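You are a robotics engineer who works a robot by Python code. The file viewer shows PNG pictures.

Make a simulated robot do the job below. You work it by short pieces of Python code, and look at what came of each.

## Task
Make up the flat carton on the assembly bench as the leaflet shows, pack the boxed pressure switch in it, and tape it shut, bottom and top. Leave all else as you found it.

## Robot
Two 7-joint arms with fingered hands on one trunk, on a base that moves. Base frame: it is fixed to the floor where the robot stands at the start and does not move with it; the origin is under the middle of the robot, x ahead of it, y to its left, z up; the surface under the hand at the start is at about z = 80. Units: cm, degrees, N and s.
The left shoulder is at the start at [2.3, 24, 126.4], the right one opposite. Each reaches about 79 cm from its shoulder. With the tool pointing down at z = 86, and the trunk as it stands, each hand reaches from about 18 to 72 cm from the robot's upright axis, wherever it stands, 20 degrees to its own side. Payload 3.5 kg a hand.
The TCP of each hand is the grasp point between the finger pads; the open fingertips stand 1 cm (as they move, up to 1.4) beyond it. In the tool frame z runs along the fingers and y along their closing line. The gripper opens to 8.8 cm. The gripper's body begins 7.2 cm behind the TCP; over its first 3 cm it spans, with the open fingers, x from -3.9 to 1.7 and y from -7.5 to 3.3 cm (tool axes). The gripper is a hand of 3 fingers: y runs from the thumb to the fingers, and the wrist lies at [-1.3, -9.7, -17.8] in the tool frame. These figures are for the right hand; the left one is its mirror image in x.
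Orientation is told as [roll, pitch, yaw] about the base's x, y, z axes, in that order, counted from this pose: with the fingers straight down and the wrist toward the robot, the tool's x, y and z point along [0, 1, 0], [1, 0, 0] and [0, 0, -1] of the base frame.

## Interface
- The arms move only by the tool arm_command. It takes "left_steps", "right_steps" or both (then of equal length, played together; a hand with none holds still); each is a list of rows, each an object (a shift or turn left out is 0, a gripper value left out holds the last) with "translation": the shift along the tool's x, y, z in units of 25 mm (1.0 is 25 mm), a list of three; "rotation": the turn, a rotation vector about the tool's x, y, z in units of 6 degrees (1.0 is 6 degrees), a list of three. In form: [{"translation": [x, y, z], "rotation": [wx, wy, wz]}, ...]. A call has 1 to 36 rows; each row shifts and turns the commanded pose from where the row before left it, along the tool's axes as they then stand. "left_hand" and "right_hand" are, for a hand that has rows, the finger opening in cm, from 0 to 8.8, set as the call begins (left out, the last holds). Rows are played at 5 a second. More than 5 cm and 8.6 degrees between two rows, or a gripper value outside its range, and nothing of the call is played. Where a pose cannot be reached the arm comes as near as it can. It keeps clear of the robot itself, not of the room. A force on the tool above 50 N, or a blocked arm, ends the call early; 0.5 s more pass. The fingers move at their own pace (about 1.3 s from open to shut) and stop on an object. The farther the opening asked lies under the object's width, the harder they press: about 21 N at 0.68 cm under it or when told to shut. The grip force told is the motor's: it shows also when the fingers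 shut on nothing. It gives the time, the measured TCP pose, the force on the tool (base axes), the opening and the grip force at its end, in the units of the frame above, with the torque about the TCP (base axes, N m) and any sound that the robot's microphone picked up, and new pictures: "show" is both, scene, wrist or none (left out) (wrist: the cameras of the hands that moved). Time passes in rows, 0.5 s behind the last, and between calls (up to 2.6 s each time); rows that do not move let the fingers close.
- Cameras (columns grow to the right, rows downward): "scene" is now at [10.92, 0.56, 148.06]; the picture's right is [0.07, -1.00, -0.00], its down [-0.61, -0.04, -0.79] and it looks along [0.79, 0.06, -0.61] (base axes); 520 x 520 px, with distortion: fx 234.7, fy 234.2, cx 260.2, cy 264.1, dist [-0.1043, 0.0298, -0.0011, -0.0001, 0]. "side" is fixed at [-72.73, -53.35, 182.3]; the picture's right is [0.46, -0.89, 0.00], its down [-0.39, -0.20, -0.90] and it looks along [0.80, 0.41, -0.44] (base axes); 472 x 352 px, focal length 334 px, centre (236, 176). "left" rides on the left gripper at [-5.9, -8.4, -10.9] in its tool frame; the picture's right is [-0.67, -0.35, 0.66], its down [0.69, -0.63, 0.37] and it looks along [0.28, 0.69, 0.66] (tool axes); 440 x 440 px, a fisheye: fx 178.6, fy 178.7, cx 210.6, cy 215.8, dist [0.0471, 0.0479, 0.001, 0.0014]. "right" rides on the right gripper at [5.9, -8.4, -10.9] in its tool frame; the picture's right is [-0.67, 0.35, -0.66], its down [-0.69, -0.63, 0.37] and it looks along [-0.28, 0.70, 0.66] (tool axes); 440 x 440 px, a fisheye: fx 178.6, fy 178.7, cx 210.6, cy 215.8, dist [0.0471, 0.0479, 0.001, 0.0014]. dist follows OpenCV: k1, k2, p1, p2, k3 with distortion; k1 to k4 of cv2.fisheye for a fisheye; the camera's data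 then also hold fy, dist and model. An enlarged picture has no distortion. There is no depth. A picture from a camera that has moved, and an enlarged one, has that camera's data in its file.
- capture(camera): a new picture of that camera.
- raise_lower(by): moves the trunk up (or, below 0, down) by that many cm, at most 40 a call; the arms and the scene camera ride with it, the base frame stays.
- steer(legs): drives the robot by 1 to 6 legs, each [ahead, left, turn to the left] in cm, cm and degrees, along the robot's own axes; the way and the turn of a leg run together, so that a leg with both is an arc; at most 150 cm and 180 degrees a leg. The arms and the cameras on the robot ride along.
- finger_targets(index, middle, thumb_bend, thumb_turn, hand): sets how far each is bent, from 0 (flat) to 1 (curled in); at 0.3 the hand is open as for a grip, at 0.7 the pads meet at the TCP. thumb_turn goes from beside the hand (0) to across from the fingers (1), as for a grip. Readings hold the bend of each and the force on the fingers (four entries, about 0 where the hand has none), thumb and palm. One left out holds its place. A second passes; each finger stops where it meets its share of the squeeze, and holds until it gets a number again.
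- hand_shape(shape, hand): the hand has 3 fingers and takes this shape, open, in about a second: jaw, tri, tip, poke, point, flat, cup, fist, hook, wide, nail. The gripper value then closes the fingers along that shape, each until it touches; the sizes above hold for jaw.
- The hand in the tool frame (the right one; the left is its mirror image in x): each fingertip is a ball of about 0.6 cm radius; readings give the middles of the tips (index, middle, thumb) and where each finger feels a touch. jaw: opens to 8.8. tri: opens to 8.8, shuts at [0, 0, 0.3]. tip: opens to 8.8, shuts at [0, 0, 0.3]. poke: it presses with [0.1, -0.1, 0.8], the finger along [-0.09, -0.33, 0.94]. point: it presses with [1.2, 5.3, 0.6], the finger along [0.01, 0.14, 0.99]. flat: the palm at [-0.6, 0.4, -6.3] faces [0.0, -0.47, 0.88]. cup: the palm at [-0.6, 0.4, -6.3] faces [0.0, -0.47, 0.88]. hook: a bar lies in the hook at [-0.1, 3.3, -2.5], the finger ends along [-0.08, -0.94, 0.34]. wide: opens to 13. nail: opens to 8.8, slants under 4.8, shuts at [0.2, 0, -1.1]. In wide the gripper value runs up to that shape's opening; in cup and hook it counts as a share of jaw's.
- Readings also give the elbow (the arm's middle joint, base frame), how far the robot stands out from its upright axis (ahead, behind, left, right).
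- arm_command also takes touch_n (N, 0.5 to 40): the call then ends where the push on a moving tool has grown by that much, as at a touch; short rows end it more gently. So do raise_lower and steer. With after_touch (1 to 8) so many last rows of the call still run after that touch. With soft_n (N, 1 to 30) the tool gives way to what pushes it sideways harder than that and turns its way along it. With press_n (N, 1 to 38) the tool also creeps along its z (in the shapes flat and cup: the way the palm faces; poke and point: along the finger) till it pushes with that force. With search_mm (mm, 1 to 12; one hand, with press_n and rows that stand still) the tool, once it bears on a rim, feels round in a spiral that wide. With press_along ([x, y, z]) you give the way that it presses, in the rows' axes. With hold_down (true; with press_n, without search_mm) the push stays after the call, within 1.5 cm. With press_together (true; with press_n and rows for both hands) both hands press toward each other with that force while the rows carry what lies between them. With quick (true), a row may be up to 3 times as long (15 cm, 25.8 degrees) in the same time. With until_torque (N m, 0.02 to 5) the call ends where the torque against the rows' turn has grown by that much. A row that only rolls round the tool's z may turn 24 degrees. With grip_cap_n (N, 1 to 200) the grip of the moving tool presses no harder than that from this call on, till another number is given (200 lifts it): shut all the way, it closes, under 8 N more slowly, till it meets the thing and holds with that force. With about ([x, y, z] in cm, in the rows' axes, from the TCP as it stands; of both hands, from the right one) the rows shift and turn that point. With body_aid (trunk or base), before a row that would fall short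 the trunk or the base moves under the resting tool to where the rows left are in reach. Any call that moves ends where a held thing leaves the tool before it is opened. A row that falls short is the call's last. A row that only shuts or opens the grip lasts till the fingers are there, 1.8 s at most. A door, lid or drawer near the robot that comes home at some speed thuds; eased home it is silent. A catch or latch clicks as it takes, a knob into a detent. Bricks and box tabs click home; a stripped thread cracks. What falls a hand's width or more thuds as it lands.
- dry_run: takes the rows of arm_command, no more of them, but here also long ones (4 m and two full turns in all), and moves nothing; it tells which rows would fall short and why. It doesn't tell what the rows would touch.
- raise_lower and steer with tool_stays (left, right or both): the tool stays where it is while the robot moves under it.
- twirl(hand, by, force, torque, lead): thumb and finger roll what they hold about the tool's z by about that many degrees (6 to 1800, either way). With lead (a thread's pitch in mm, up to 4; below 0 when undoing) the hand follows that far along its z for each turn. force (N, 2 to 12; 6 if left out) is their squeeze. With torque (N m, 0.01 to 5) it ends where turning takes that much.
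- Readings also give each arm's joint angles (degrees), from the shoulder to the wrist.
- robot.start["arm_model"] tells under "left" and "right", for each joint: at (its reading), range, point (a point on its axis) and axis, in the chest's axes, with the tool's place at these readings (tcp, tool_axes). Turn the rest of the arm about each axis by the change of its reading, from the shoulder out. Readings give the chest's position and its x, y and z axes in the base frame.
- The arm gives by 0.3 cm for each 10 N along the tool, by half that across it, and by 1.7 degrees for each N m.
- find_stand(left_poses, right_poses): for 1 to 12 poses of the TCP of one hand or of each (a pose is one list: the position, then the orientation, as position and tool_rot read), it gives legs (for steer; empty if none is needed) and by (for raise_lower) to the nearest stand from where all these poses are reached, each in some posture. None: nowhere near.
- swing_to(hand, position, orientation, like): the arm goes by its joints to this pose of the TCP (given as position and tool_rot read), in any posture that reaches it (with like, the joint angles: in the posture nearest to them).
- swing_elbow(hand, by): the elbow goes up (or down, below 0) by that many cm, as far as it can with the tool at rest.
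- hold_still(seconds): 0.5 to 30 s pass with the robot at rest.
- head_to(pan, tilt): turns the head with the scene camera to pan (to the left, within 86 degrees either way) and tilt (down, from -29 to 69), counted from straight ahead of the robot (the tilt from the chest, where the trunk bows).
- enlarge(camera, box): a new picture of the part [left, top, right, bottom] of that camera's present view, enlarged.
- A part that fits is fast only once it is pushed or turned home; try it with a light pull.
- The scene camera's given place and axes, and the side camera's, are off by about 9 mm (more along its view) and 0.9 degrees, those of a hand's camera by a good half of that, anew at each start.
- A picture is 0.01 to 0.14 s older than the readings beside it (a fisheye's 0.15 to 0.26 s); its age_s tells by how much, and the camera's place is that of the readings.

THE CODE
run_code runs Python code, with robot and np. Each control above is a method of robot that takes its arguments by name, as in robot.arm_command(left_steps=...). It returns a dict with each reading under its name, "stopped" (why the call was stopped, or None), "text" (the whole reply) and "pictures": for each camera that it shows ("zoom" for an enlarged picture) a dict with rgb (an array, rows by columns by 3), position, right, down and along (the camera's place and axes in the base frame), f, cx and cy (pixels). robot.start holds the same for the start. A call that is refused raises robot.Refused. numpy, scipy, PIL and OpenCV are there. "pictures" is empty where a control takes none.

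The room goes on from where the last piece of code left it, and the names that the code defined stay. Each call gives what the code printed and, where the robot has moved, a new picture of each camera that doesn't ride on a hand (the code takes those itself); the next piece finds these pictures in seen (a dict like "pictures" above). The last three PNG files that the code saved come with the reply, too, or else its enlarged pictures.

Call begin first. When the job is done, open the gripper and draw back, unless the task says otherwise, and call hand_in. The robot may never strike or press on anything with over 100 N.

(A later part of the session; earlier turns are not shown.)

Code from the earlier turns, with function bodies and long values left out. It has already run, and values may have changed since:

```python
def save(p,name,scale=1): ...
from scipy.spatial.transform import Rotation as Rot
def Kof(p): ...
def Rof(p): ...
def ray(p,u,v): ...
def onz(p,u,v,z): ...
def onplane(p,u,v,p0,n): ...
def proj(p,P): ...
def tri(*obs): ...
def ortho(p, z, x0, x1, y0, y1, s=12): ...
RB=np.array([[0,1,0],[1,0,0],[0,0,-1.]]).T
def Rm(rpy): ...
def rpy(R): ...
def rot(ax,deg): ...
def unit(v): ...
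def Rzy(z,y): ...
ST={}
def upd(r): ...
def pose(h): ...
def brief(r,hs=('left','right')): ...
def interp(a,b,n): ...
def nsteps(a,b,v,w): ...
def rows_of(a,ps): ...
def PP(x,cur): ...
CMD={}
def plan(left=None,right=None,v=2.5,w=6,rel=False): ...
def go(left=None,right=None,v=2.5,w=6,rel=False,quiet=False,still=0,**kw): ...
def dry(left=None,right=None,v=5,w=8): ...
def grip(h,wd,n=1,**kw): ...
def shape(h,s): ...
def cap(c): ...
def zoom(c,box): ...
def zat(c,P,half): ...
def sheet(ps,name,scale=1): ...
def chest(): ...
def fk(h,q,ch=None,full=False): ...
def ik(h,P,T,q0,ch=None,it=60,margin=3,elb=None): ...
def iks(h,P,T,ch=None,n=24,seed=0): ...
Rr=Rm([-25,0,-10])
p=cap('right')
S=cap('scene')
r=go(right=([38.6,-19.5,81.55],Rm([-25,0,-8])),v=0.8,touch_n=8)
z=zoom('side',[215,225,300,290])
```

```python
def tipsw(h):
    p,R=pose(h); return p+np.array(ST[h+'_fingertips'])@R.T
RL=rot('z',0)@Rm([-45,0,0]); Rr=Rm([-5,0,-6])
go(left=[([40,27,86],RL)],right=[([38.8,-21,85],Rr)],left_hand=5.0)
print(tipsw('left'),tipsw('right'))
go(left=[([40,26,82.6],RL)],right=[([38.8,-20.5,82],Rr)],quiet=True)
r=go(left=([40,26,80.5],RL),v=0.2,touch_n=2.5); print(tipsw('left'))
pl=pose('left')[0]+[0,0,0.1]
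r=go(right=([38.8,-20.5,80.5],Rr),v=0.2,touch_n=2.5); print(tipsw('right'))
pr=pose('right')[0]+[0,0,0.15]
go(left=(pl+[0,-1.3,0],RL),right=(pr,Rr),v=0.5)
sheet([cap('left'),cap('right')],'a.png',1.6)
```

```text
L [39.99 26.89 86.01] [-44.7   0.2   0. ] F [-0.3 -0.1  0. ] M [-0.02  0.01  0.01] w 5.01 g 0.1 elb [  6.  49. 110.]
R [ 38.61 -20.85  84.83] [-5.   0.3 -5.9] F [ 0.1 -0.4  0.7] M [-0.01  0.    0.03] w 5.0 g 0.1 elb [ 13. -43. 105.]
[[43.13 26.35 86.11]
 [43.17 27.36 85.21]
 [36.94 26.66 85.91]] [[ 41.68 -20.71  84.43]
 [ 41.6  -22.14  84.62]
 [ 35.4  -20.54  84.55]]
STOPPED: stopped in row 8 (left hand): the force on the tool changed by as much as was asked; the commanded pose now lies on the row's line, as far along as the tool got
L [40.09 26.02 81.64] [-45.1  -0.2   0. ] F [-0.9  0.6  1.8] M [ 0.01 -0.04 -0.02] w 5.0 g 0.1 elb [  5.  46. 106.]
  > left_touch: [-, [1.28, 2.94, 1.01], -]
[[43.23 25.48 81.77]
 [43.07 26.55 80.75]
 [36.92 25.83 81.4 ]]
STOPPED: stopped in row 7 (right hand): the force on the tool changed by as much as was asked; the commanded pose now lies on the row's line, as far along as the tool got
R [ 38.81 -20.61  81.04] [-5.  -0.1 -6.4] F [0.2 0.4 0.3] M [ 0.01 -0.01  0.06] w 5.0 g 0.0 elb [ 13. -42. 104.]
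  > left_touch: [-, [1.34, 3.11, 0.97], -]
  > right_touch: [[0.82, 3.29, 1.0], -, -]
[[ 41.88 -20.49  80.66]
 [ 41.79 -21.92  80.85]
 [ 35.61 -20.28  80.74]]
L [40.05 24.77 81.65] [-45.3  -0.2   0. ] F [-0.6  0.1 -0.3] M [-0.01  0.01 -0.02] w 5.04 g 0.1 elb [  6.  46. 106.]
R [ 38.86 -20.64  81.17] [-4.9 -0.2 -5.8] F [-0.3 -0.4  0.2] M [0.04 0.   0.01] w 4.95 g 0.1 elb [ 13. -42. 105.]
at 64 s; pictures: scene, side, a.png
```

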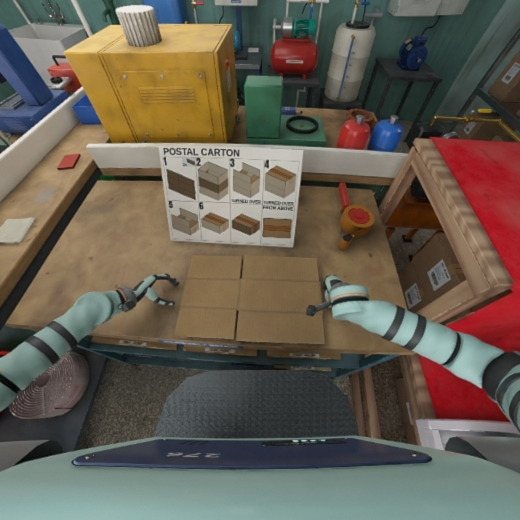

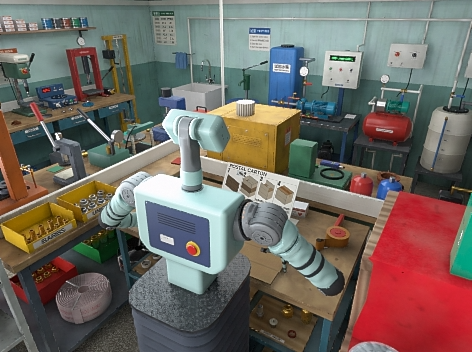

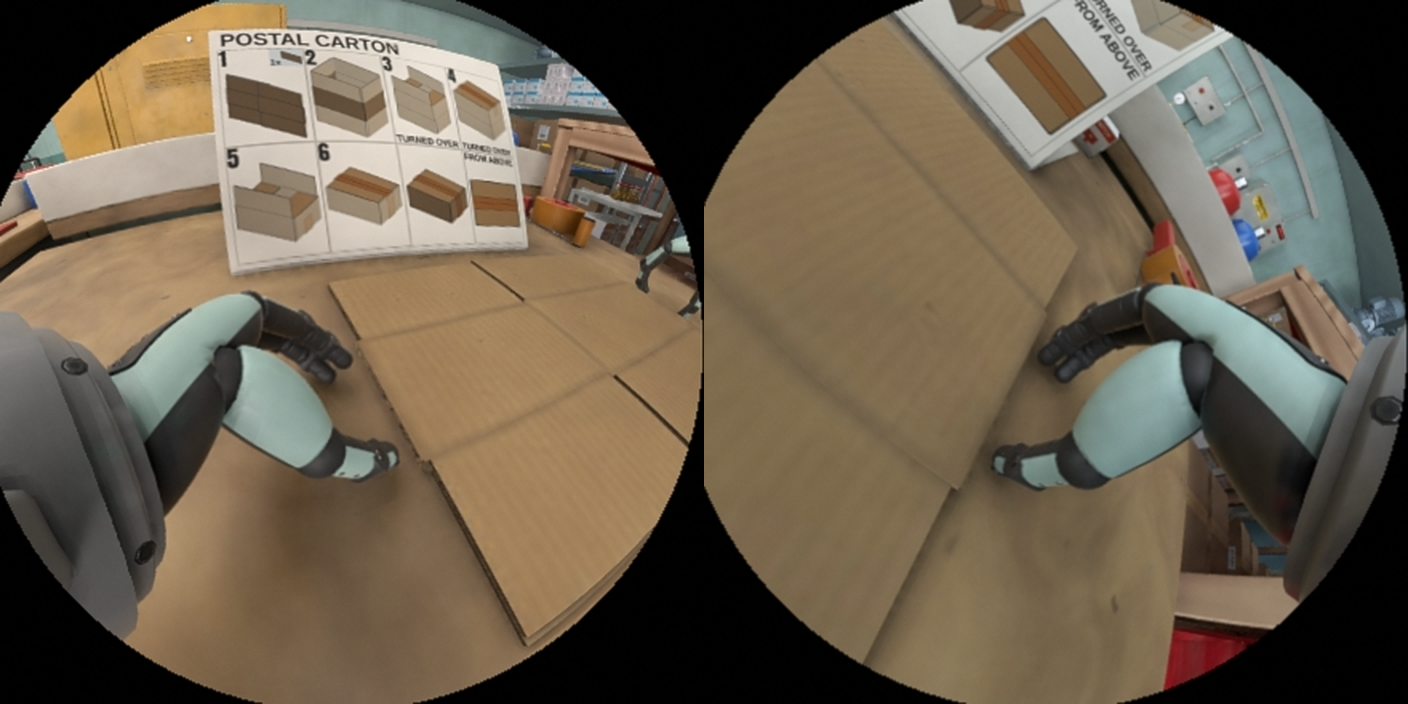

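```python
RL=Rm([-12,-1,0])
go(left=[([40,25.5,82.5],None),([40,25,82.2],RL)],quiet=True)
r=go(left=([40,25,80.3],RL),v=0.2,touch_n=2.5); print(tipsw('left'))
pl=pose('left')[0]+[0,-0.6,0.08]
go(left=(pl,RL),v=0.3); print(tipsw('left'))
r=go(right=([38.85,-17.5,81.17],Rr),v=0.15,touch_n=4,still=0); print(tipsw('right'))
r=upd(robot.hold_still(seconds=0.6)); brief(r); print(r['left_finger forces'],r['right_finger forces'])
sheet([cap('left'),cap('right')],'a.png',1.6)
```

```text
STOPPED: stopped in row 8 (left hand): the force on the tool changed by as much as was asked; the commanded pose now lies on the row's line, as far along as the tool got
L [39.94 25.05 81.28] [-11.9  -1.2  -0.2] F [-0.4 -0.1  1.2] M [-0.03 -0.03  0.  ] w 5.03 g 0.0 elb [  5.  44. 104.]
  > left_touch: [-, [1.34, 2.99, 0.99], -]
[[43.08 24.53 81.15]
 [42.96 25.96 80.85]
 [36.78 25.03 80.91]]
L [39.87 24.39 81.22] [-11.9  -1.2  -0.2] F [-0.3  0.  -0.2] M [-0.01  0.   -0.01] w 5.03 g 0.1 elb [  5.  44. 103.]
[[43.01 23.87 81.09]
 [43.03 25.25 80.81]
 [36.71 24.37 80.85]]
STOPPED: stopped in row 19 (right hand): the force on the tool changed by as much as was asked; the commanded pose now lies on the row's line, as far along as the tool got
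R [ 38.89 -17.93  81.21] [-5.1 -0.2 -5.8] F [ 0.5 -3.   0.2] M [ 0.01  0.01 -0.06] w 4.98 g 0.0 elb [ 13. -40. 103.]
  > left_touch: [[-0.83, 3.33, 0.86], -, -]
  > right_touch: [[0.97, 3.33, -0.24], -, [0.69, -3.35, -0.18]]
[[ 42.06 -17.85  80.83]
 [ 41.89 -19.21  81.03]
 [ 35.68 -17.63  80.9 ]]
L [39.96 24.61 81.24] [-11.8  -1.1   0. ] F [0.  3.3 0.1] M [0.03 0.02 0.11] w 5.02 g 0.0 elb [  5.  43. 103.]
R [ 38.89 -17.94  81.21] [-5.1 -0.2 -5.9] F [ 0.9 -4.  -0.2] M [ 0.01  0.   -0.02] w 5.0 g 0.0 elb [ 13. -40. 103.]
  > left_touch: [[-0.8, 3.21, 0.91], -, -]
  > right_touch: [[1.07, 3.31, -0.18], -, [0.57, -3.31, -0.21]]
[3.4, 0.1, 0.0, 0.0, 0.1, 0.0] [2.2, 0.0, 0.1, 0.0, 0.9, 0.0]
at 74 s; pictures: scene, side, a.png
```

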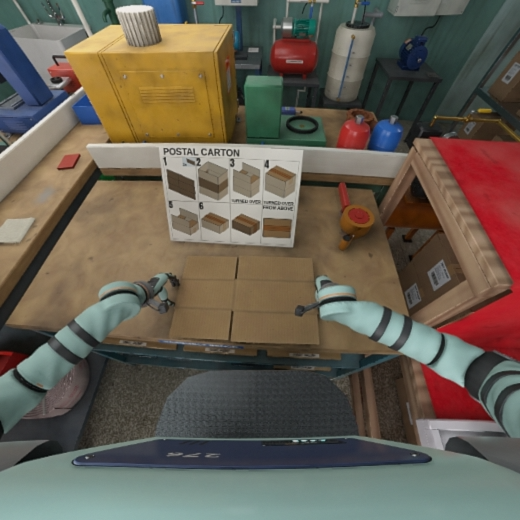

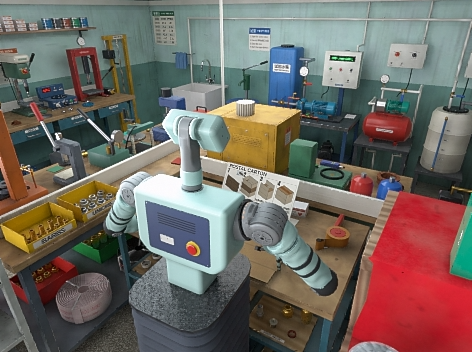

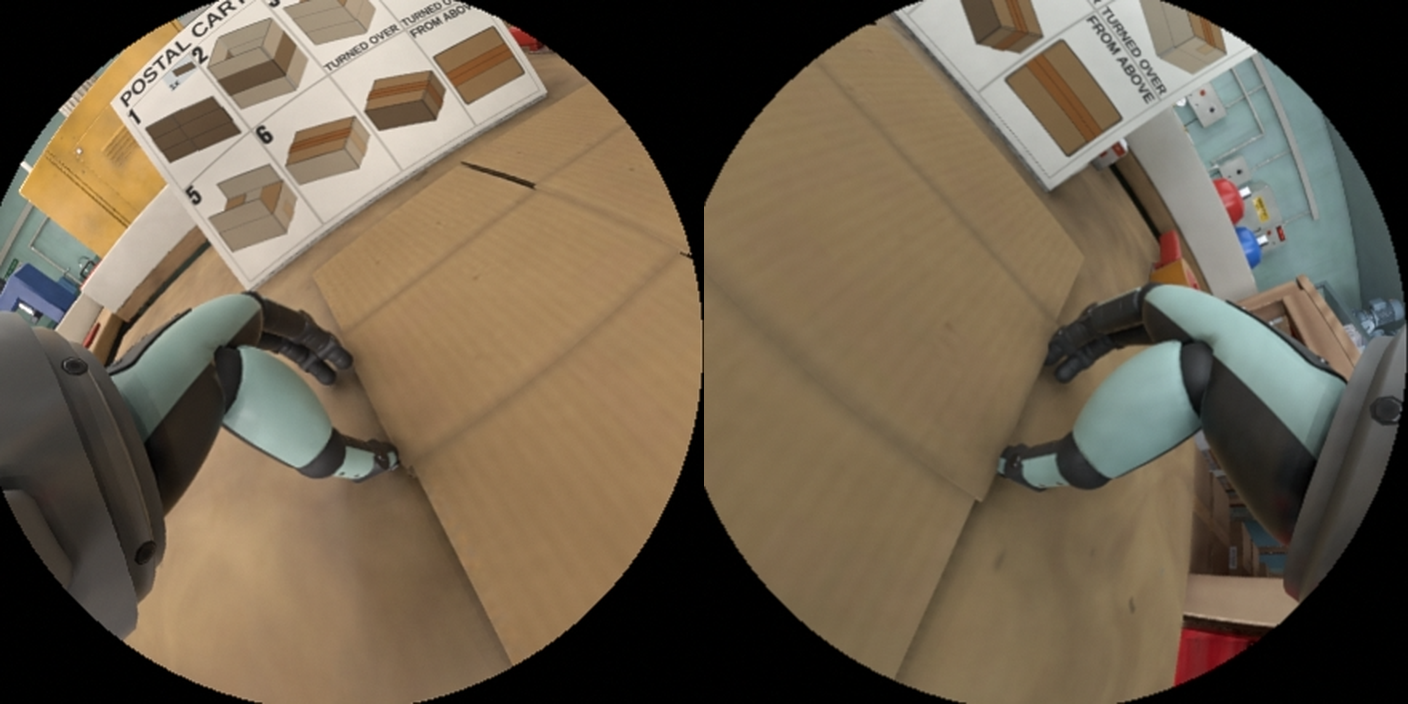

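```python
RL=rot('z',3)@Rm([-12,-1,0])
go(left=(CMD['left'][0]+[0,-0.17,-0.05],RL),v=0.2,w=1,rel=True)
pr0=pose('right')[0]+[0,0.15,0]; a0=3.5
def arc(a): return pr0+17.1*np.array([0,np.cos(np.radians(a0))-np.cos(np.radians(a)),np.sin(np.radians(a))-np.sin(np.radians(a0))])
for a in (6,10,15,20,26):
    r=go(right=(arc(a),Rr),v=0.3,rel=True,still=2); print(a,r['left_force'],r['left_finger forces'],r['right_finger forces'])
sheet([cap('left'),cap('right')],'a.png',1.6)
```

```text
L [39.93 24.45 81.06] [-11.7  -0.9   3. ] F [0.  3.3 0.4] M [-0.01  0.05  0.06] w 5.02 g 0.0 elb [  5.  43. 103.]
  > left_touch: [[-0.9, 3.28, 0.94], -, [-0.27, -3.17, 0.6]]
  > right_touch: [[1.02, 3.33, -0.29], -, [0.53, -3.33, -0.17]]
R [ 38.89 -17.96  81.89] [-5.4  0.5 -6.3] F [-0.5 -4.9 -0.1] M [ 0.02 -0.03 -0.07] w 4.96 g 0.0 elb [ 13. -40. 103.]
  > left_touch: [[-0.8, 3.28, 0.88], [1.25, 3.02, 0.98], [-0.21, -3.51, 0.78]]
  > right_touch: [[0.86, 3.35, -0.16], -, [0.46, -3.32, -0.09]]
6 [-0.7, 4.7, 0.4] [0.6, 0.7, 0.0, 0.0, 4.3, 0.1] [3.5, 0.0, 0.0, 0.0, 1.5, 0.1]
R [ 38.76 -17.82  83.09] [-5.4  0.5 -6.3] F [-0.1 -6.3 -0.6] M [ 0.03 -0.01 -0.08] w 4.93 g 0.0 elb [ 13. -40. 103.]
  > left_touch: [[-0.8, 3.17, 0.76], [1.21, 3.06, 1.0], [-0.26, -3.48, 0.78]]
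  > right_touch: [[0.87, 3.33, -0.16], -, [0.46, -3.34, -0.02]]
10 [0.5, 6.7, -0.2] [1.1, 0.5, 0.0, 0.1, 5.6, 0.2] [4.2, 0.0, 0.1, 0.1, 2.3, 0.0]
R [ 38.72 -17.47  84.45] [-5.5  0.3 -6.4] F [ 0.7 -7.   0.4] M [-0.03  0.01 -0.14] w 4.35 g 0.5 elb [ 13. -40. 103.]
  > left_touch: [-, -, [-0.26, -3.52, 0.8]]
  > right_touch: [[0.68, 3.0, -0.07], -, [0.42, -2.75, -0.05]]
15 [-1.1, 8.2, 0.9] [0.1, 0.1, 0.1, 0.1, 7.4, 0.1] [5.5, 0.0, 0.0, 0.0, 1.8, 0.1]
R [ 38.9  -17.02  86.  ] [-5.4  0.3 -6.3] F [ 0.5 -6.5 -0.1] M [-0.03  0.04 -0.16] w 4.65 g 0.6 elb [ 13. -40. 103.]
  > left_touch: [-, -, [-0.32, -3.38, 0.64]]
  > right_touch: [[0.77, 3.22, 0.06], -, [0.4, -3.07, -0.01]]
20 [-1.3, 8.0, 0.6] [0.0, 0.1, 0.0, 0.1, 7.5, 0.0] [4.8, 0.0, 0.1, 0.1, 2.0, 0.0]
R [ 38.85 -16.41  87.61] [-5.4  0.3 -6.3] F [-0.3 -7.5  1.4] M [-0.01  0.   -0.1 ] w 4.66 g 0.4 elb [ 14. -39. 103.]
  > left_touch: [-, -, [-0.43, -3.37, 0.58]]
  > right_touch: [[0.7, 3.23, 0.05], -, [0.33, -3.03, -0.03]]
26 [-0.5, 8.2, 0.1] [0.1, 0.1, 0.1, 0.0, 7.2, 0.1] [5.2, 0.0, 0.0, 0.0, 2.2, 0.0]
at 84 s; pictures: scene, side, a.png
```

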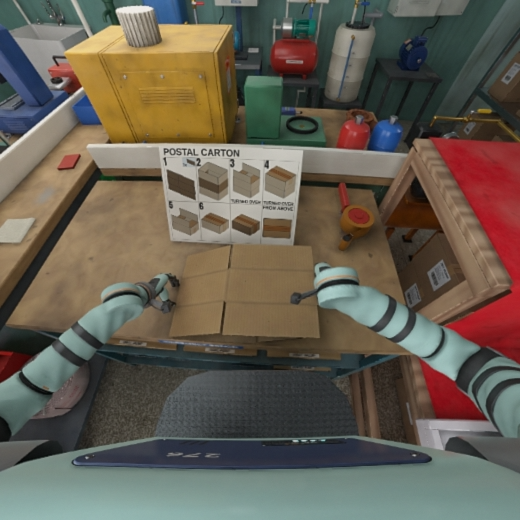

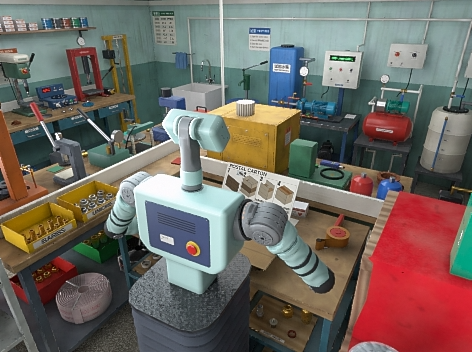

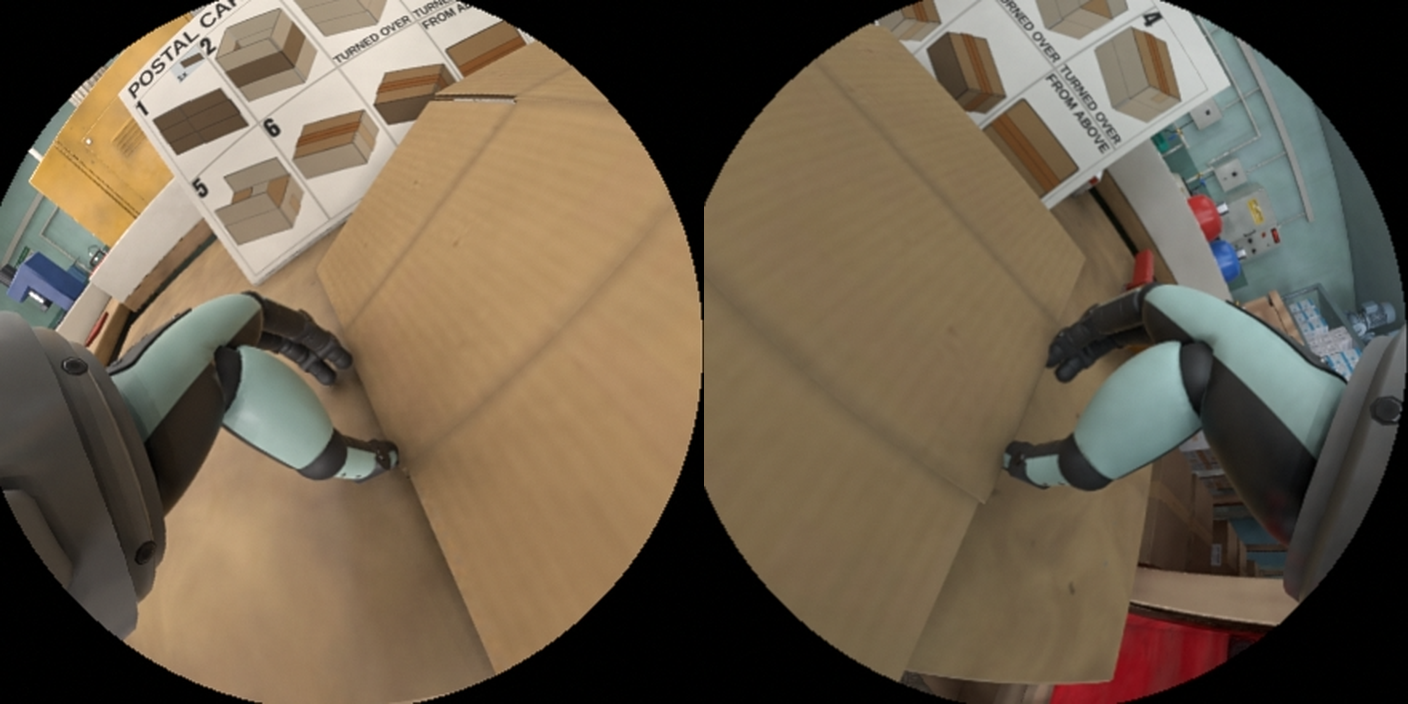

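```python
th=np.array([0.02,-3.15,0.33]); pth=CMD['left'][0]+CMD['left'][1]@th
def Lp(roll):
    pit=-np.degrees(np.arcsin(0.9*np.sin(np.radians(-roll))/6.3))
    R=Rm([roll,pit,2]); return (pth-R@th,R)
for a,ro,dz in ((33,-20,0.1),(41,-30,0.2),(50,-40,0.3),(60,-48,0.3)):
    r=go(left=Lp(ro),right=(arc(a)-[0,0,dz],Rr),v=0.4,w=2,rel=True,still=2); print(a,r['left_finger forces'],r['right_finger forces'])
    if r['stopped']: break
sheet([cap('left'),cap('right')],'a.png',1.6)
```

```text
L [39.93 24.33 81.34] [-19.5  -2.9   2.1] F [0.1 4.7 3.4] M [-0.01 -0.09 -0.01] w 3.86 g 3.5 elb [  5.  44. 104.]
R [ 38.82 -15.37  89.33] [-5.4  0.2 -6.3] F [ 0.6 -7.   3.2] M [ 0.02 -0.01 -0.13] w 4.66 g 0.7 elb [ 14. -38. 102.]
  > left_touch: [[-0.67, 2.72, 0.98], -, [-0.12, -2.48, 0.8]]
  > right_touch: [[0.76, 3.26, 0.32], -, [0.3, -3.0, -0.03]]
33 [3.6, 0.0, 0.0, 0.0, 2.7, 0.1] [5.6, 0.0, 0.1, 0.0, 2.2, 0.0]
STOPPED: stopped in row 6 (left hand): the held thing left the tool; the commanded pose is now the measured one
L [39.96 24.59 81.34] [-26.5  -3.8   1.7] F [-0.2  3.9 -1.4] M [ 0.05 -0.02 -0.16] w 5.15 g 0.1 elb [  4.  46. 105.]
R [ 38.78 -14.42  90.58] [-5.6  0.  -6.4] F [-0.8 -2.4  1. ] M [-0.01 -0.04 -0.01] w 4.65 g 0.7 elb [ 14. -37. 102.]
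  > left_touch: [-, -, [0.01, -3.52, 0.68]]
  > right_touch: [[0.87, 3.11, 0.39], -, [0.4, -2.92, 0.06]]
41 [0.0, 0.1, 0.0, 0.0, 4.9, 0.0] [2.0, 0.0, 0.0, 0.0, 2.2, 0.0]
at 87 s; pictures: scene, side, a.png
```

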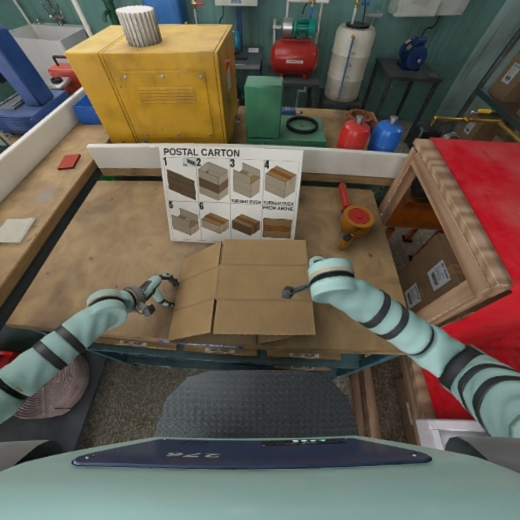

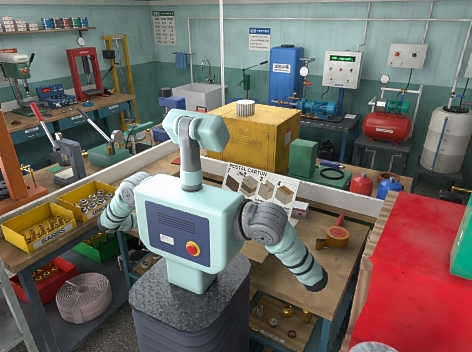

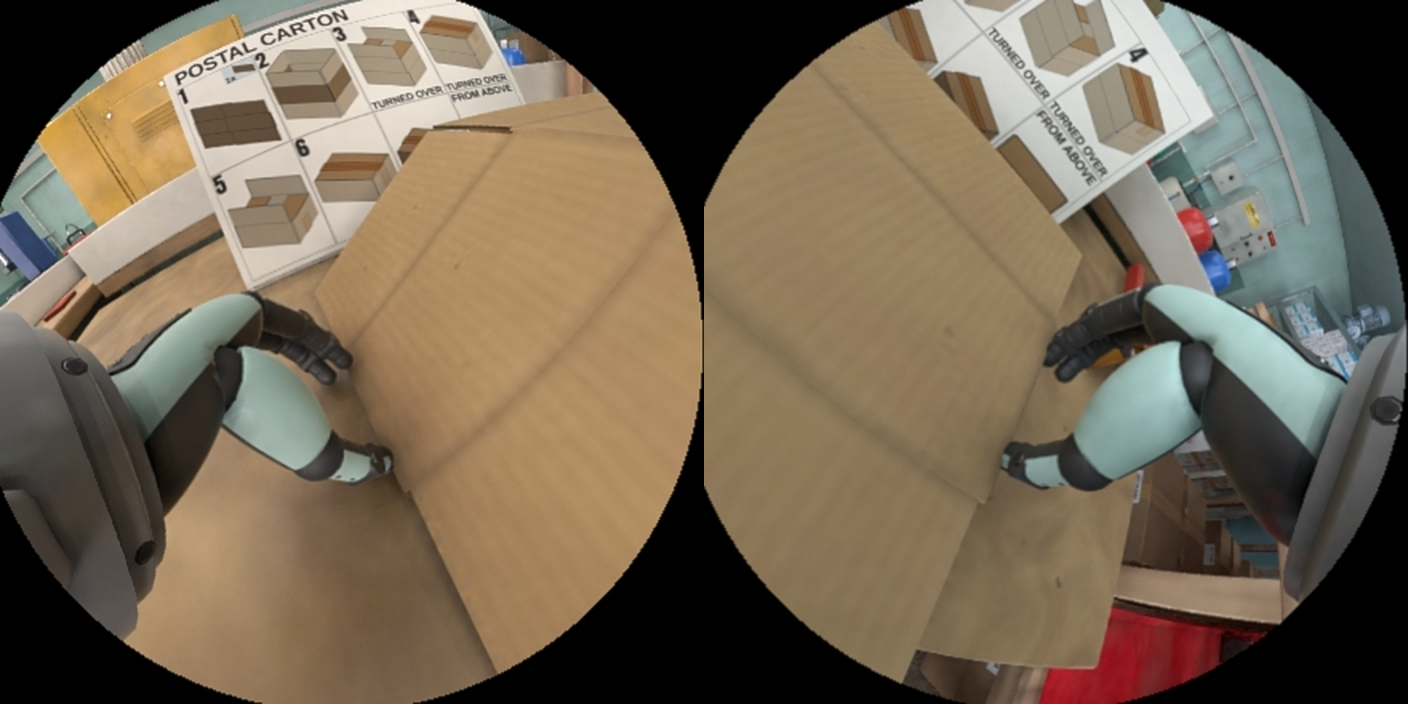

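```python
cp=np.array([0.7,0,0.2]); p,R=pose('right'); c_now=p+R@cp
Dy=(pr0+Rr@cp)[1]+17.1*np.cos(np.radians(a0)); Dz=(pr0+Rr@cp)[2]-17.1*np.sin(np.radians(a0))
print(Dy,Dz,np.hypot(c_now[1]-Dy,c_now[2]-Dz),np.degrees(np.arctan2(c_now[2]-Dz,Dy-c_now[1])))
def Rp(a,ro,dz=0.2,dy=0.15):
    R=rot('z',-2)@rot('x',ro)@rot('z',-4)@RB
    c=np.array([38.85+0.035*17.1*(1-np.cos(np.radians(a))),Dy+dy-17.1*np.cos(np.radians(a)),Dz-dz+17.1*np.sin(np.radians(a))]); return (c-R@cp,R)
dry(right=[Rp(45,-25),Rp(60,-33),Rp(90,-40),Rp(110,-42)])
for a,ro,rr in ((41,-30,-22),(48,-38,-30),(56,-45,-33),(66,-50,-36)):
    r=go(left=Lp(ro),right=Rp(a,rr),v=0.4,w=2.5,rel=True,still=2); print(a,r['left_finger forces'],r['right_finger forces'])
    if r['stopped']: break
sheet([cap('left'),cap('right')],'a.png',1.6)
```

```text
-0.08571439836858374 79.83582201441223 17.216175253524852 37.4844009896239
every row is in reach
right fingertips at the last pose, as now bent (base frame): [[42.6, 5.5, 96.0], [42.6, 4.4, 96.9], [36.7, 5.5, 96.3]]
L [39.66 24.56 81.48] [-29.6  -4.1   1.6] F [-1.3 11.7 -1.8] M [ 0.09 -0.06 -0.42] w 4.88 g 0.1 elb [  5.  46. 106.]
R [ 39.06 -13.62  91.64] [-22.   -1.4  -6. ] F [  0.3 -10.6   7.1] M [ 0.02 -0.06 -0.11] w 4.71 g 0.4 elb [ 16. -31. 100.]
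  > left_touch: [-, -, [-0.06, -3.58, 0.71]]
  > right_touch: [[0.56, 3.28, -0.25], -, [0.12, -3.1, -0.2]]
41 [0.0, 0.1, 0.1, 0.1, 11.3, 0.0] [8.0, 0.0, 0.0, 0.0, 4.8, 0.0]
L [39.81 24.7  81.7 ] [-37.5  -5.1   1.6] F [-1.6 14.5 -0.9] M [ 0.14 -0.02 -0.51] w 4.84 g 0.0 elb [  6.  48. 109.]
R [ 39.04 -12.05  93.14] [-29.7  -2.2  -5.8] F [  0.9 -11.2  10.6] M [ 0.04 -0.1  -0.12] w 4.74 g 0.5 elb [ 16. -27. 100.]
  > left_touch: [-, -, [-0.3, -3.43, 0.72]]
  > right_touch: [[0.64, 3.39, -0.38], -, [0.02, -3.12, -0.17]]
48 [0.1, 0.1, 0.0, 0.1, 15.1, 0.0] [9.5, 0.1, 0.0, 0.0, 6.0, 0.1]
L [39.78 24.66 81.73] [-44.5  -6.    1.4] F [-0.6 11.8 -0.8] M [ 0.07 -0.03 -0.39] w 4.88 g 0.1 elb [ 11.  49. 112.]
R [39.09 -9.93 94.79] [-32.6  -2.2  -5.6] F [ 1.3 -9.8 11.7] M [ 0.09 -0.13 -0.12] w 4.72 g 0.4 elb [ 16. -24.  99.]
  > left_touch: [-, -, [-0.29, -3.38, 0.83]]
  > right_touch: [[0.66, 3.42, -0.38], -, [0.07, -3.12, -0.3]]
56 [0.0, 0.0, 0.0, 0.0, 12.7, 0.0] [9.3, 0.0, 0.0, 0.0, 5.5, 0.1]
L [39.73 24.73 81.62] [-49.9  -6.5   2. ] F [-2.   9.3 -1.5] M [ 0.04 -0.05 -0.32] w 4.91 g 0.2 elb [ 13.  49. 113.]
R [39.19 -7.4  96.24] [-35.8  -2.5  -5.3] F [ 0.7 -6.4 10.7] M [ 0.1  -0.07 -0.05] w 4.72 g 0.4 elb [ 16. -20.  99.]
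  > left_touch: [[-0.79, 3.35, 0.99], -, [-0.25, -3.38, 0.7]]
  > right_touch: [[0.58, 3.41, -0.44], -, [-0.05, -3.15, -0.38]]
66 [0.6, 0.1, 0.1, 0.1, 10.5, 0.1] [7.4, 0.1, 0.1, 0.0, 4.6, 0.1]
at 95 s; pictures: scene, side, a.png
```

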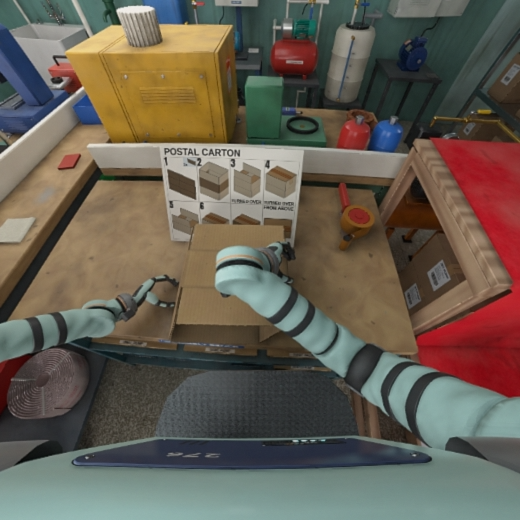

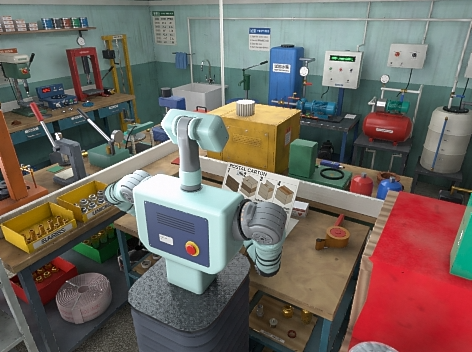

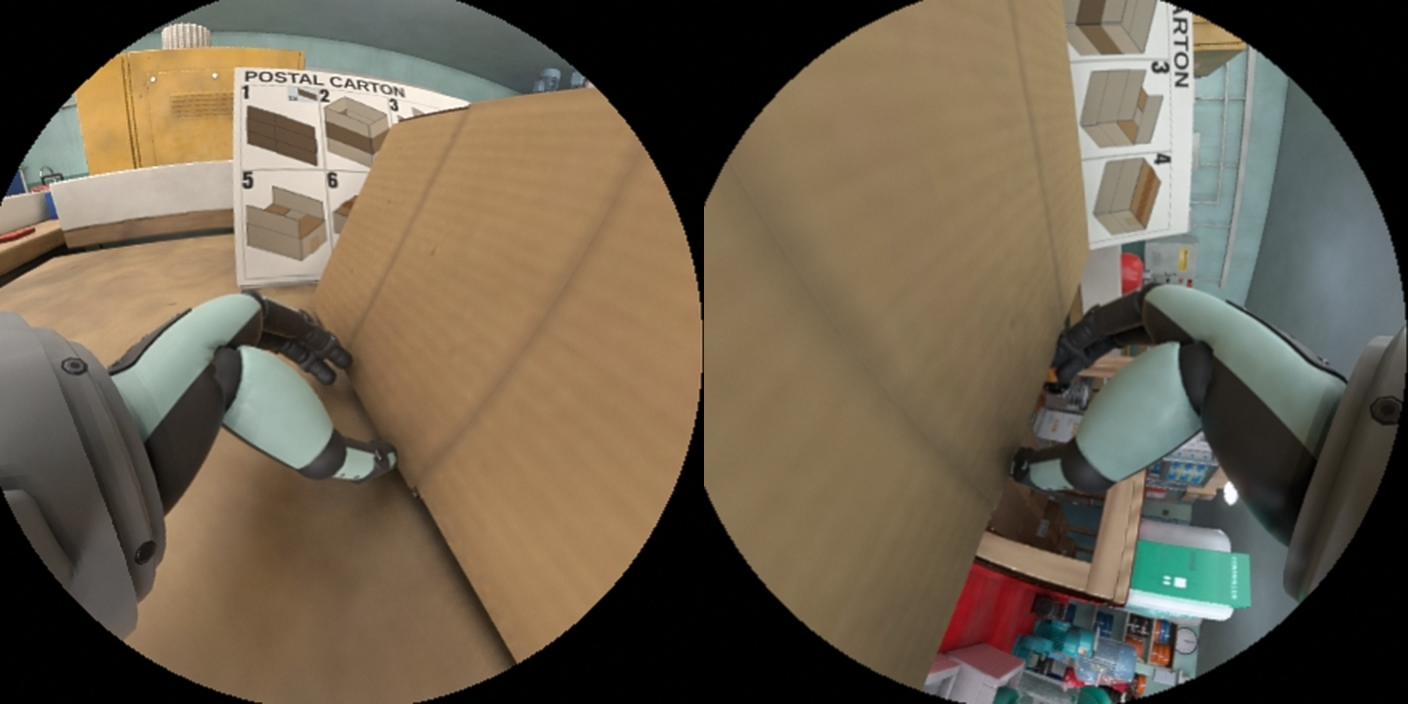

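```python
for a,ro,rr in ((76,-53,-37),(88,-55,-38),(100,-55,-40)):
    r=go(left=Lp(ro),right=Rp(a,rr,dz=-0.25,dy=0),v=0.5,w=2.5,rel=True,still=2); print(a,r['left_finger forces'],r['right_finger forces'])
    if r['stopped']: break
sheet([cap('left'),cap('right'),cap('scene')],'a.png',1.2)
if not r['stopped']:
  for a in (95,90,85,80):
    r=go(right=Rp(a,-40,dz=-0.25,dy=0),v=0.5,w=2.5,rel=True,still=2,quiet=True); print(a,r['right_force'],r['left_finger forces'],r['right_finger forces'])
```

```text
L [39.69 24.5  81.75] [-53.   -6.6   2.3] F [ 0.1  3.3 -0.2] M [ 0.01 -0.01 -0.02] w 4.84 g 0.1 elb [ 13.  49. 113.]
R [39.38 -4.57 97.46] [-36.5  -2.1  -5.1] F [-0.4 -0.7  4.5] M [ 0.01 -0.02 -0.02] w 4.74 g 0.3 elb [ 17. -17. 101.]
  > left_touch: [[-0.83, 3.22, 0.85], -, [-0.59, -3.1, 0.57]]
  > right_touch: [[0.92, 3.35, -0.27], -, [0.22, -3.18, -0.28]]
76 [1.4, 0.0, 0.1, 0.0, 2.2, 0.0] [2.4, 0.0, 0.0, 0.0, 2.1, 0.0]
L [39.8  24.41 81.64] [-54.   -6.4   2.5] F [ 0.2  1.5 -2.2] M [ 0.01 -0.04  0.05] w 5.04 g 0.1 elb [ 14.  49. 113.]
R [39.41 -3.31 97.67] [-37.1  -2.3  -5.1] F [ 0.6 -1.5  3.5] M [ 0.    0.   -0.02] w 4.74 g 0.2 elb [ 17. -16. 101.]
  > left_touch: [[-0.84, 3.32, 1.0], -, [-0.37, -3.32, 0.7]]
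  > right_touch: [[0.91, 3.23, -0.29], -, [0.37, -3.16, -0.27]]
  > right hand out of reach, approached as far as the arm can: row 4 (row 4: the arm would meet the robot's body; short by 0.5 cm and 0.0 degrees)
  !! off target right 2.2 0.9
88 [1.7, 0.0, 0.0, 0.1, 1.3, 0.0] [1.8, 0.1, 0.0, 0.0, 1.7, 0.1]
L [39.8  24.41 81.64] [-54.   -6.4   2.5] F [ 0.1  2.3 -1.8] M [ 0.02 -0.01  0.05] w 5.03 g 0.0 elb [ 14.  49. 113.]
R [39.41 -3.31 97.67] [-37.1  -2.3  -5. ] F [-0.1 -1.1  4.2] M [0.01 0.01 0.03] w 4.74 g 0.1 elb [ 17. -16. 101.]
  > left_touch: [[-0.89, 3.28, 1.04], -, [-0.45, -3.3, 0.64]]
  > right_touch: [[0.89, 3.28, -0.26], -, [0.44, -3.21, -0.33]]
  > right hand out of reach, approached as far as the arm can: row 1 (row 1: the arm would meet the robot's body; short by 0.5 cm and 0.0 degrees)
  !! off target right 5.79 2.8
100 [1.8, 0.0, 0.0, 0.0, 1.1, 0.0] [1.7, 0.0, 0.0, 0.0, 1.7, 0.0]
  !! off target right 5.98 2.9
95 [-0.5, -1.0, 1.0] [0.0, 0.1, 0.1, 0.0, 1.6, 0.0] [0.5, 0.1, 0.1, 0.1, 0.6, 0.0]
  !! off target right 6.06 2.9
90 [0.0, -0.6, 0.4] [0.0, 0.1, 0.0, 0.1, 1.2, 0.1] [0.4, 0.0, 0.1, 0.1, 0.4, 0.0]
  !! off target right 5.88 2.9
85 [-0.3, 0.2, 0.2] [0.0, 0.1, 0.0, 0.1, 0.4, 0.0] [0.0, 0.0, 0.1, 0.0, 0.0, 0.0]
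  !! off target right 5.82 2.9
80 [0.7, 0.0, 0.2] [0.0, 0.1, 0.1, 0.0, 0.0, 0.0] [0.1, 0.0, 0.0, 0.0, 0.1, 0.0]
at 104 s; pictures: scene, side, a.png
```

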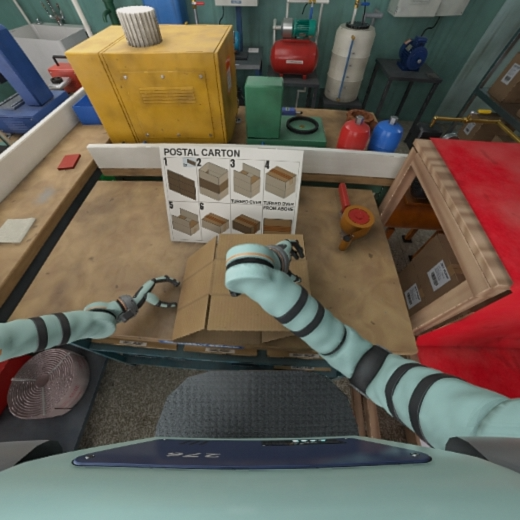

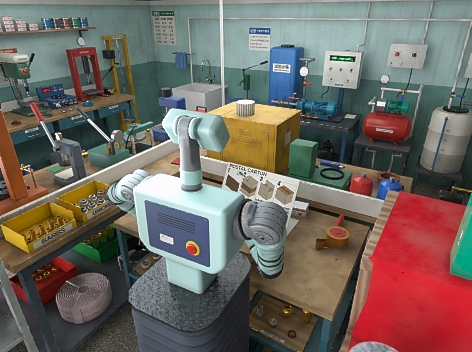

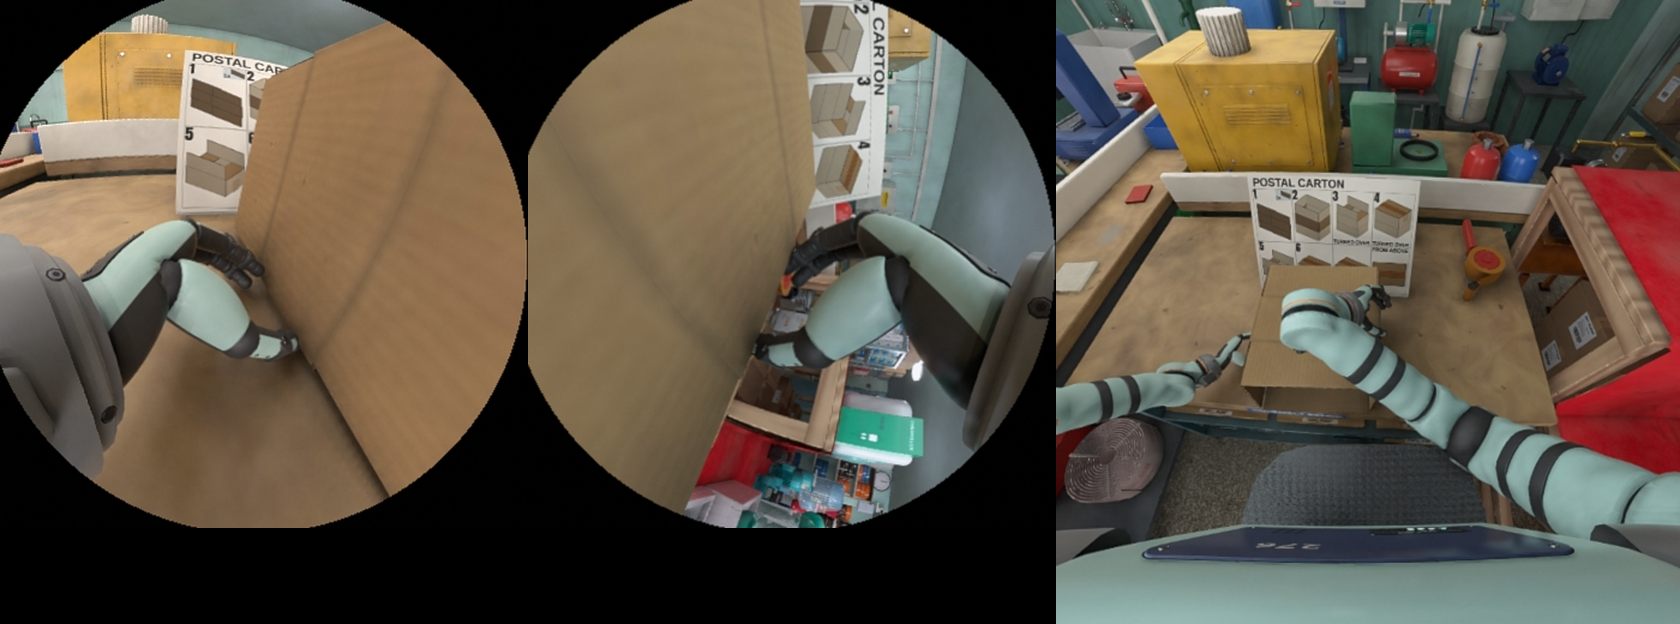

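```python
def go(left=None,right=None,v=2.5,w=6,rel=False,quiet=False,still=0,**kw):
    rw,cur=plan(left,right,v,w,rel)
    for h in rw: rw[h]+=[{}]*still
    n=len(next(iter(rw.values()))); bad=False
    for i in range(0,n,36):
        r=upd(robot.arm_command(**{h+'_steps':rw[h][i:i+36] for h in rw},**kw))
        bad=bool(r['stopped']) or 'out of reach' in r['text']
        if bad: break
    r['bad']=bad
    for h in rw: CMD[h]=pose(h) if bad else cur[h]
    if not quiet or bad: brief(r,rw.keys())
    for h in rw:
        e=np.linalg.norm(pose(h)[0]-cur[h][0]); ea=np.degrees(Rot.from_matrix(pose(h)[1].T@cur[h][1]).magnitude())
        if (e>0.8 or ea>3) and not r['stopped']: print('  !! off target',h,round(e,2),round(ea,1))
    return r
p,R=pose('right'); print(p,rpy(R))
go(right=[(p+[0,-3,3],R),([39,-20,100],[0,0,0])])
r=upd(robot.swing_elbow(hand='right',by=12)); brief(r,['right'])
z=zoom('scene',[160,210,330,380]); save(z,'a.png',2)
```

```text
[39.23 -9.27 97.14] [-37.1  -2.2  -5. ]
R [ 39.01 -20.22 100.06] [-0.1  0.  -0.1] F [-0.5  0.4  0.9] M [0.01 0.   0.02] w 4.83 g 0.1 elb [ 10. -32.  98.]
R [ 38.99 -20.15  99.97] [ 0.1 -0.1 -0.3] F [-0.1 -0.2 -0.9] M [0.   0.   0.02] w 4.84 g 0.1 elb [ 16. -45. 110.]
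at 107 s; pictures: scene, side, a.png
```

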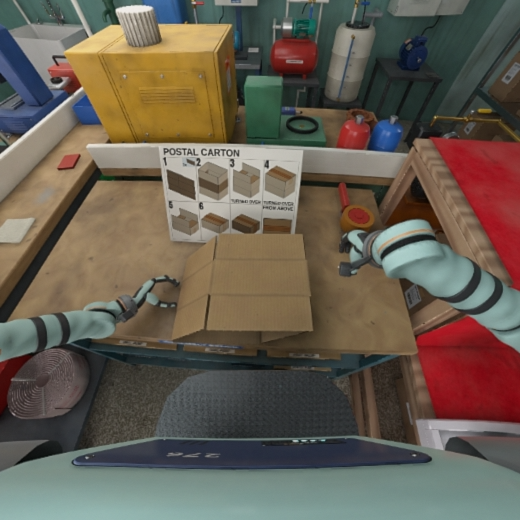

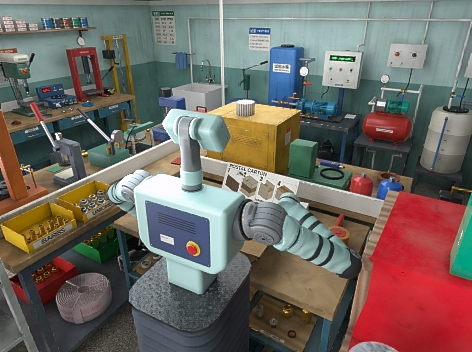

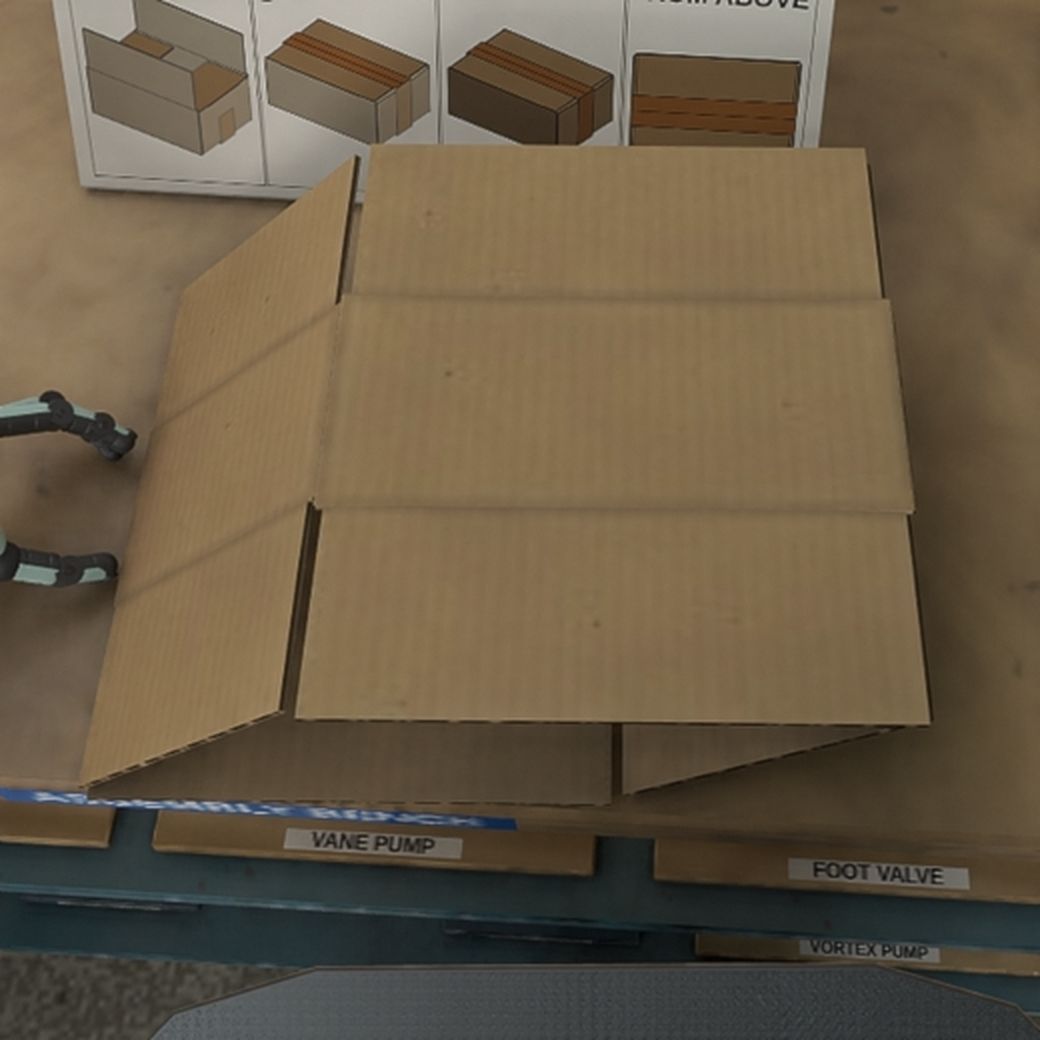

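```python
A_=onz(z,82/2,787/2,80.3); D_=onz(z,610/2,803/2,80.2); print(A_,D_)
n=unit(np.cross(D_-A_,[0,0,1])); 
B_=onplane(z,283/2,712/2,A_,n); C_=onplane(z,930/2,722/2,A_,n); print(B_,C_,np.linalg.norm(B_-A_),np.linalg.norm(C_-D_))
print(np.degrees(np.arctan2(B_[2]-A_[2],A_[1]-B_[1])),np.degrees(np.arctan2(C_[2]-D_[2],D_[1]-C_[1])))
for zz in (88,89,90,91,92): print(zz,np.linalg.norm(onz(z,342/2,296/2,zz)-onz(z,888/2,298/2,zz)),onz(z,888/2,298/2,zz),onz(z,913/2,511/2,zz))
```

```text
[25.48 24.46 80.3 ] [24.73  0.19 80.2 ]
[25.12 12.67 92.69] [ 24.37 -11.81  93.73] 17.102562885430622 18.086991234058793
46.43510319807806 48.45330457085193
88 27.241367179844172 [ 47.3  -13.71  88.  ] [ 35.67 -13.57  88.  ]
89 26.764034655228013 [ 46.63 -13.47  89.  ] [ 35.21 -13.33  89.  ]
90 26.286702130611857 [ 45.96 -13.23  90.  ] [ 34.74 -13.09  90.  ]
91 25.8093696059957 [ 45.28 -12.99  91.  ] [ 34.27 -12.85  91.  ]
92 25.33203708137954 [ 44.61 -12.74  92.  ] [ 33.8  -12.61  92.  ]
at 107 s; pictures: none, as the robot has not moved
```

```python
p,R=pose('left'); go(left=(p+[0,3,5],R),right=([39,-28,100],None),quiet=True)
r=upd(robot.steer(legs=[[0,12,0]])); brief(r); print(r['robot x, y, heading'],r['chest position'])
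CMD.clear()
z=zat('scene',[38,6,88],85); 
ortho(z,80.1,22,62,-20,40,18).save('a.png')
```

```text
L [39.91 39.51 86.52] [-54.2  -6.4   2.4] F [-0.2 -0.1 -0.2] M [-0.02  0.   -0.02] w 5.01 g 0.1 elb [ 12.  63. 117.]
R [ 38.93 -15.64 100.15] [ 0.   0.  -0.2] F [-0.3 -0.3 -0.6] M [-0.01 -0.03  0.01] w 4.84 g 0.0 elb [ 10. -39. 114.]
[-0.01, 12.19, 0.1] [-1.78, 12.55, 126.46]
at 110 s; pictures: scene, side, a.png
```

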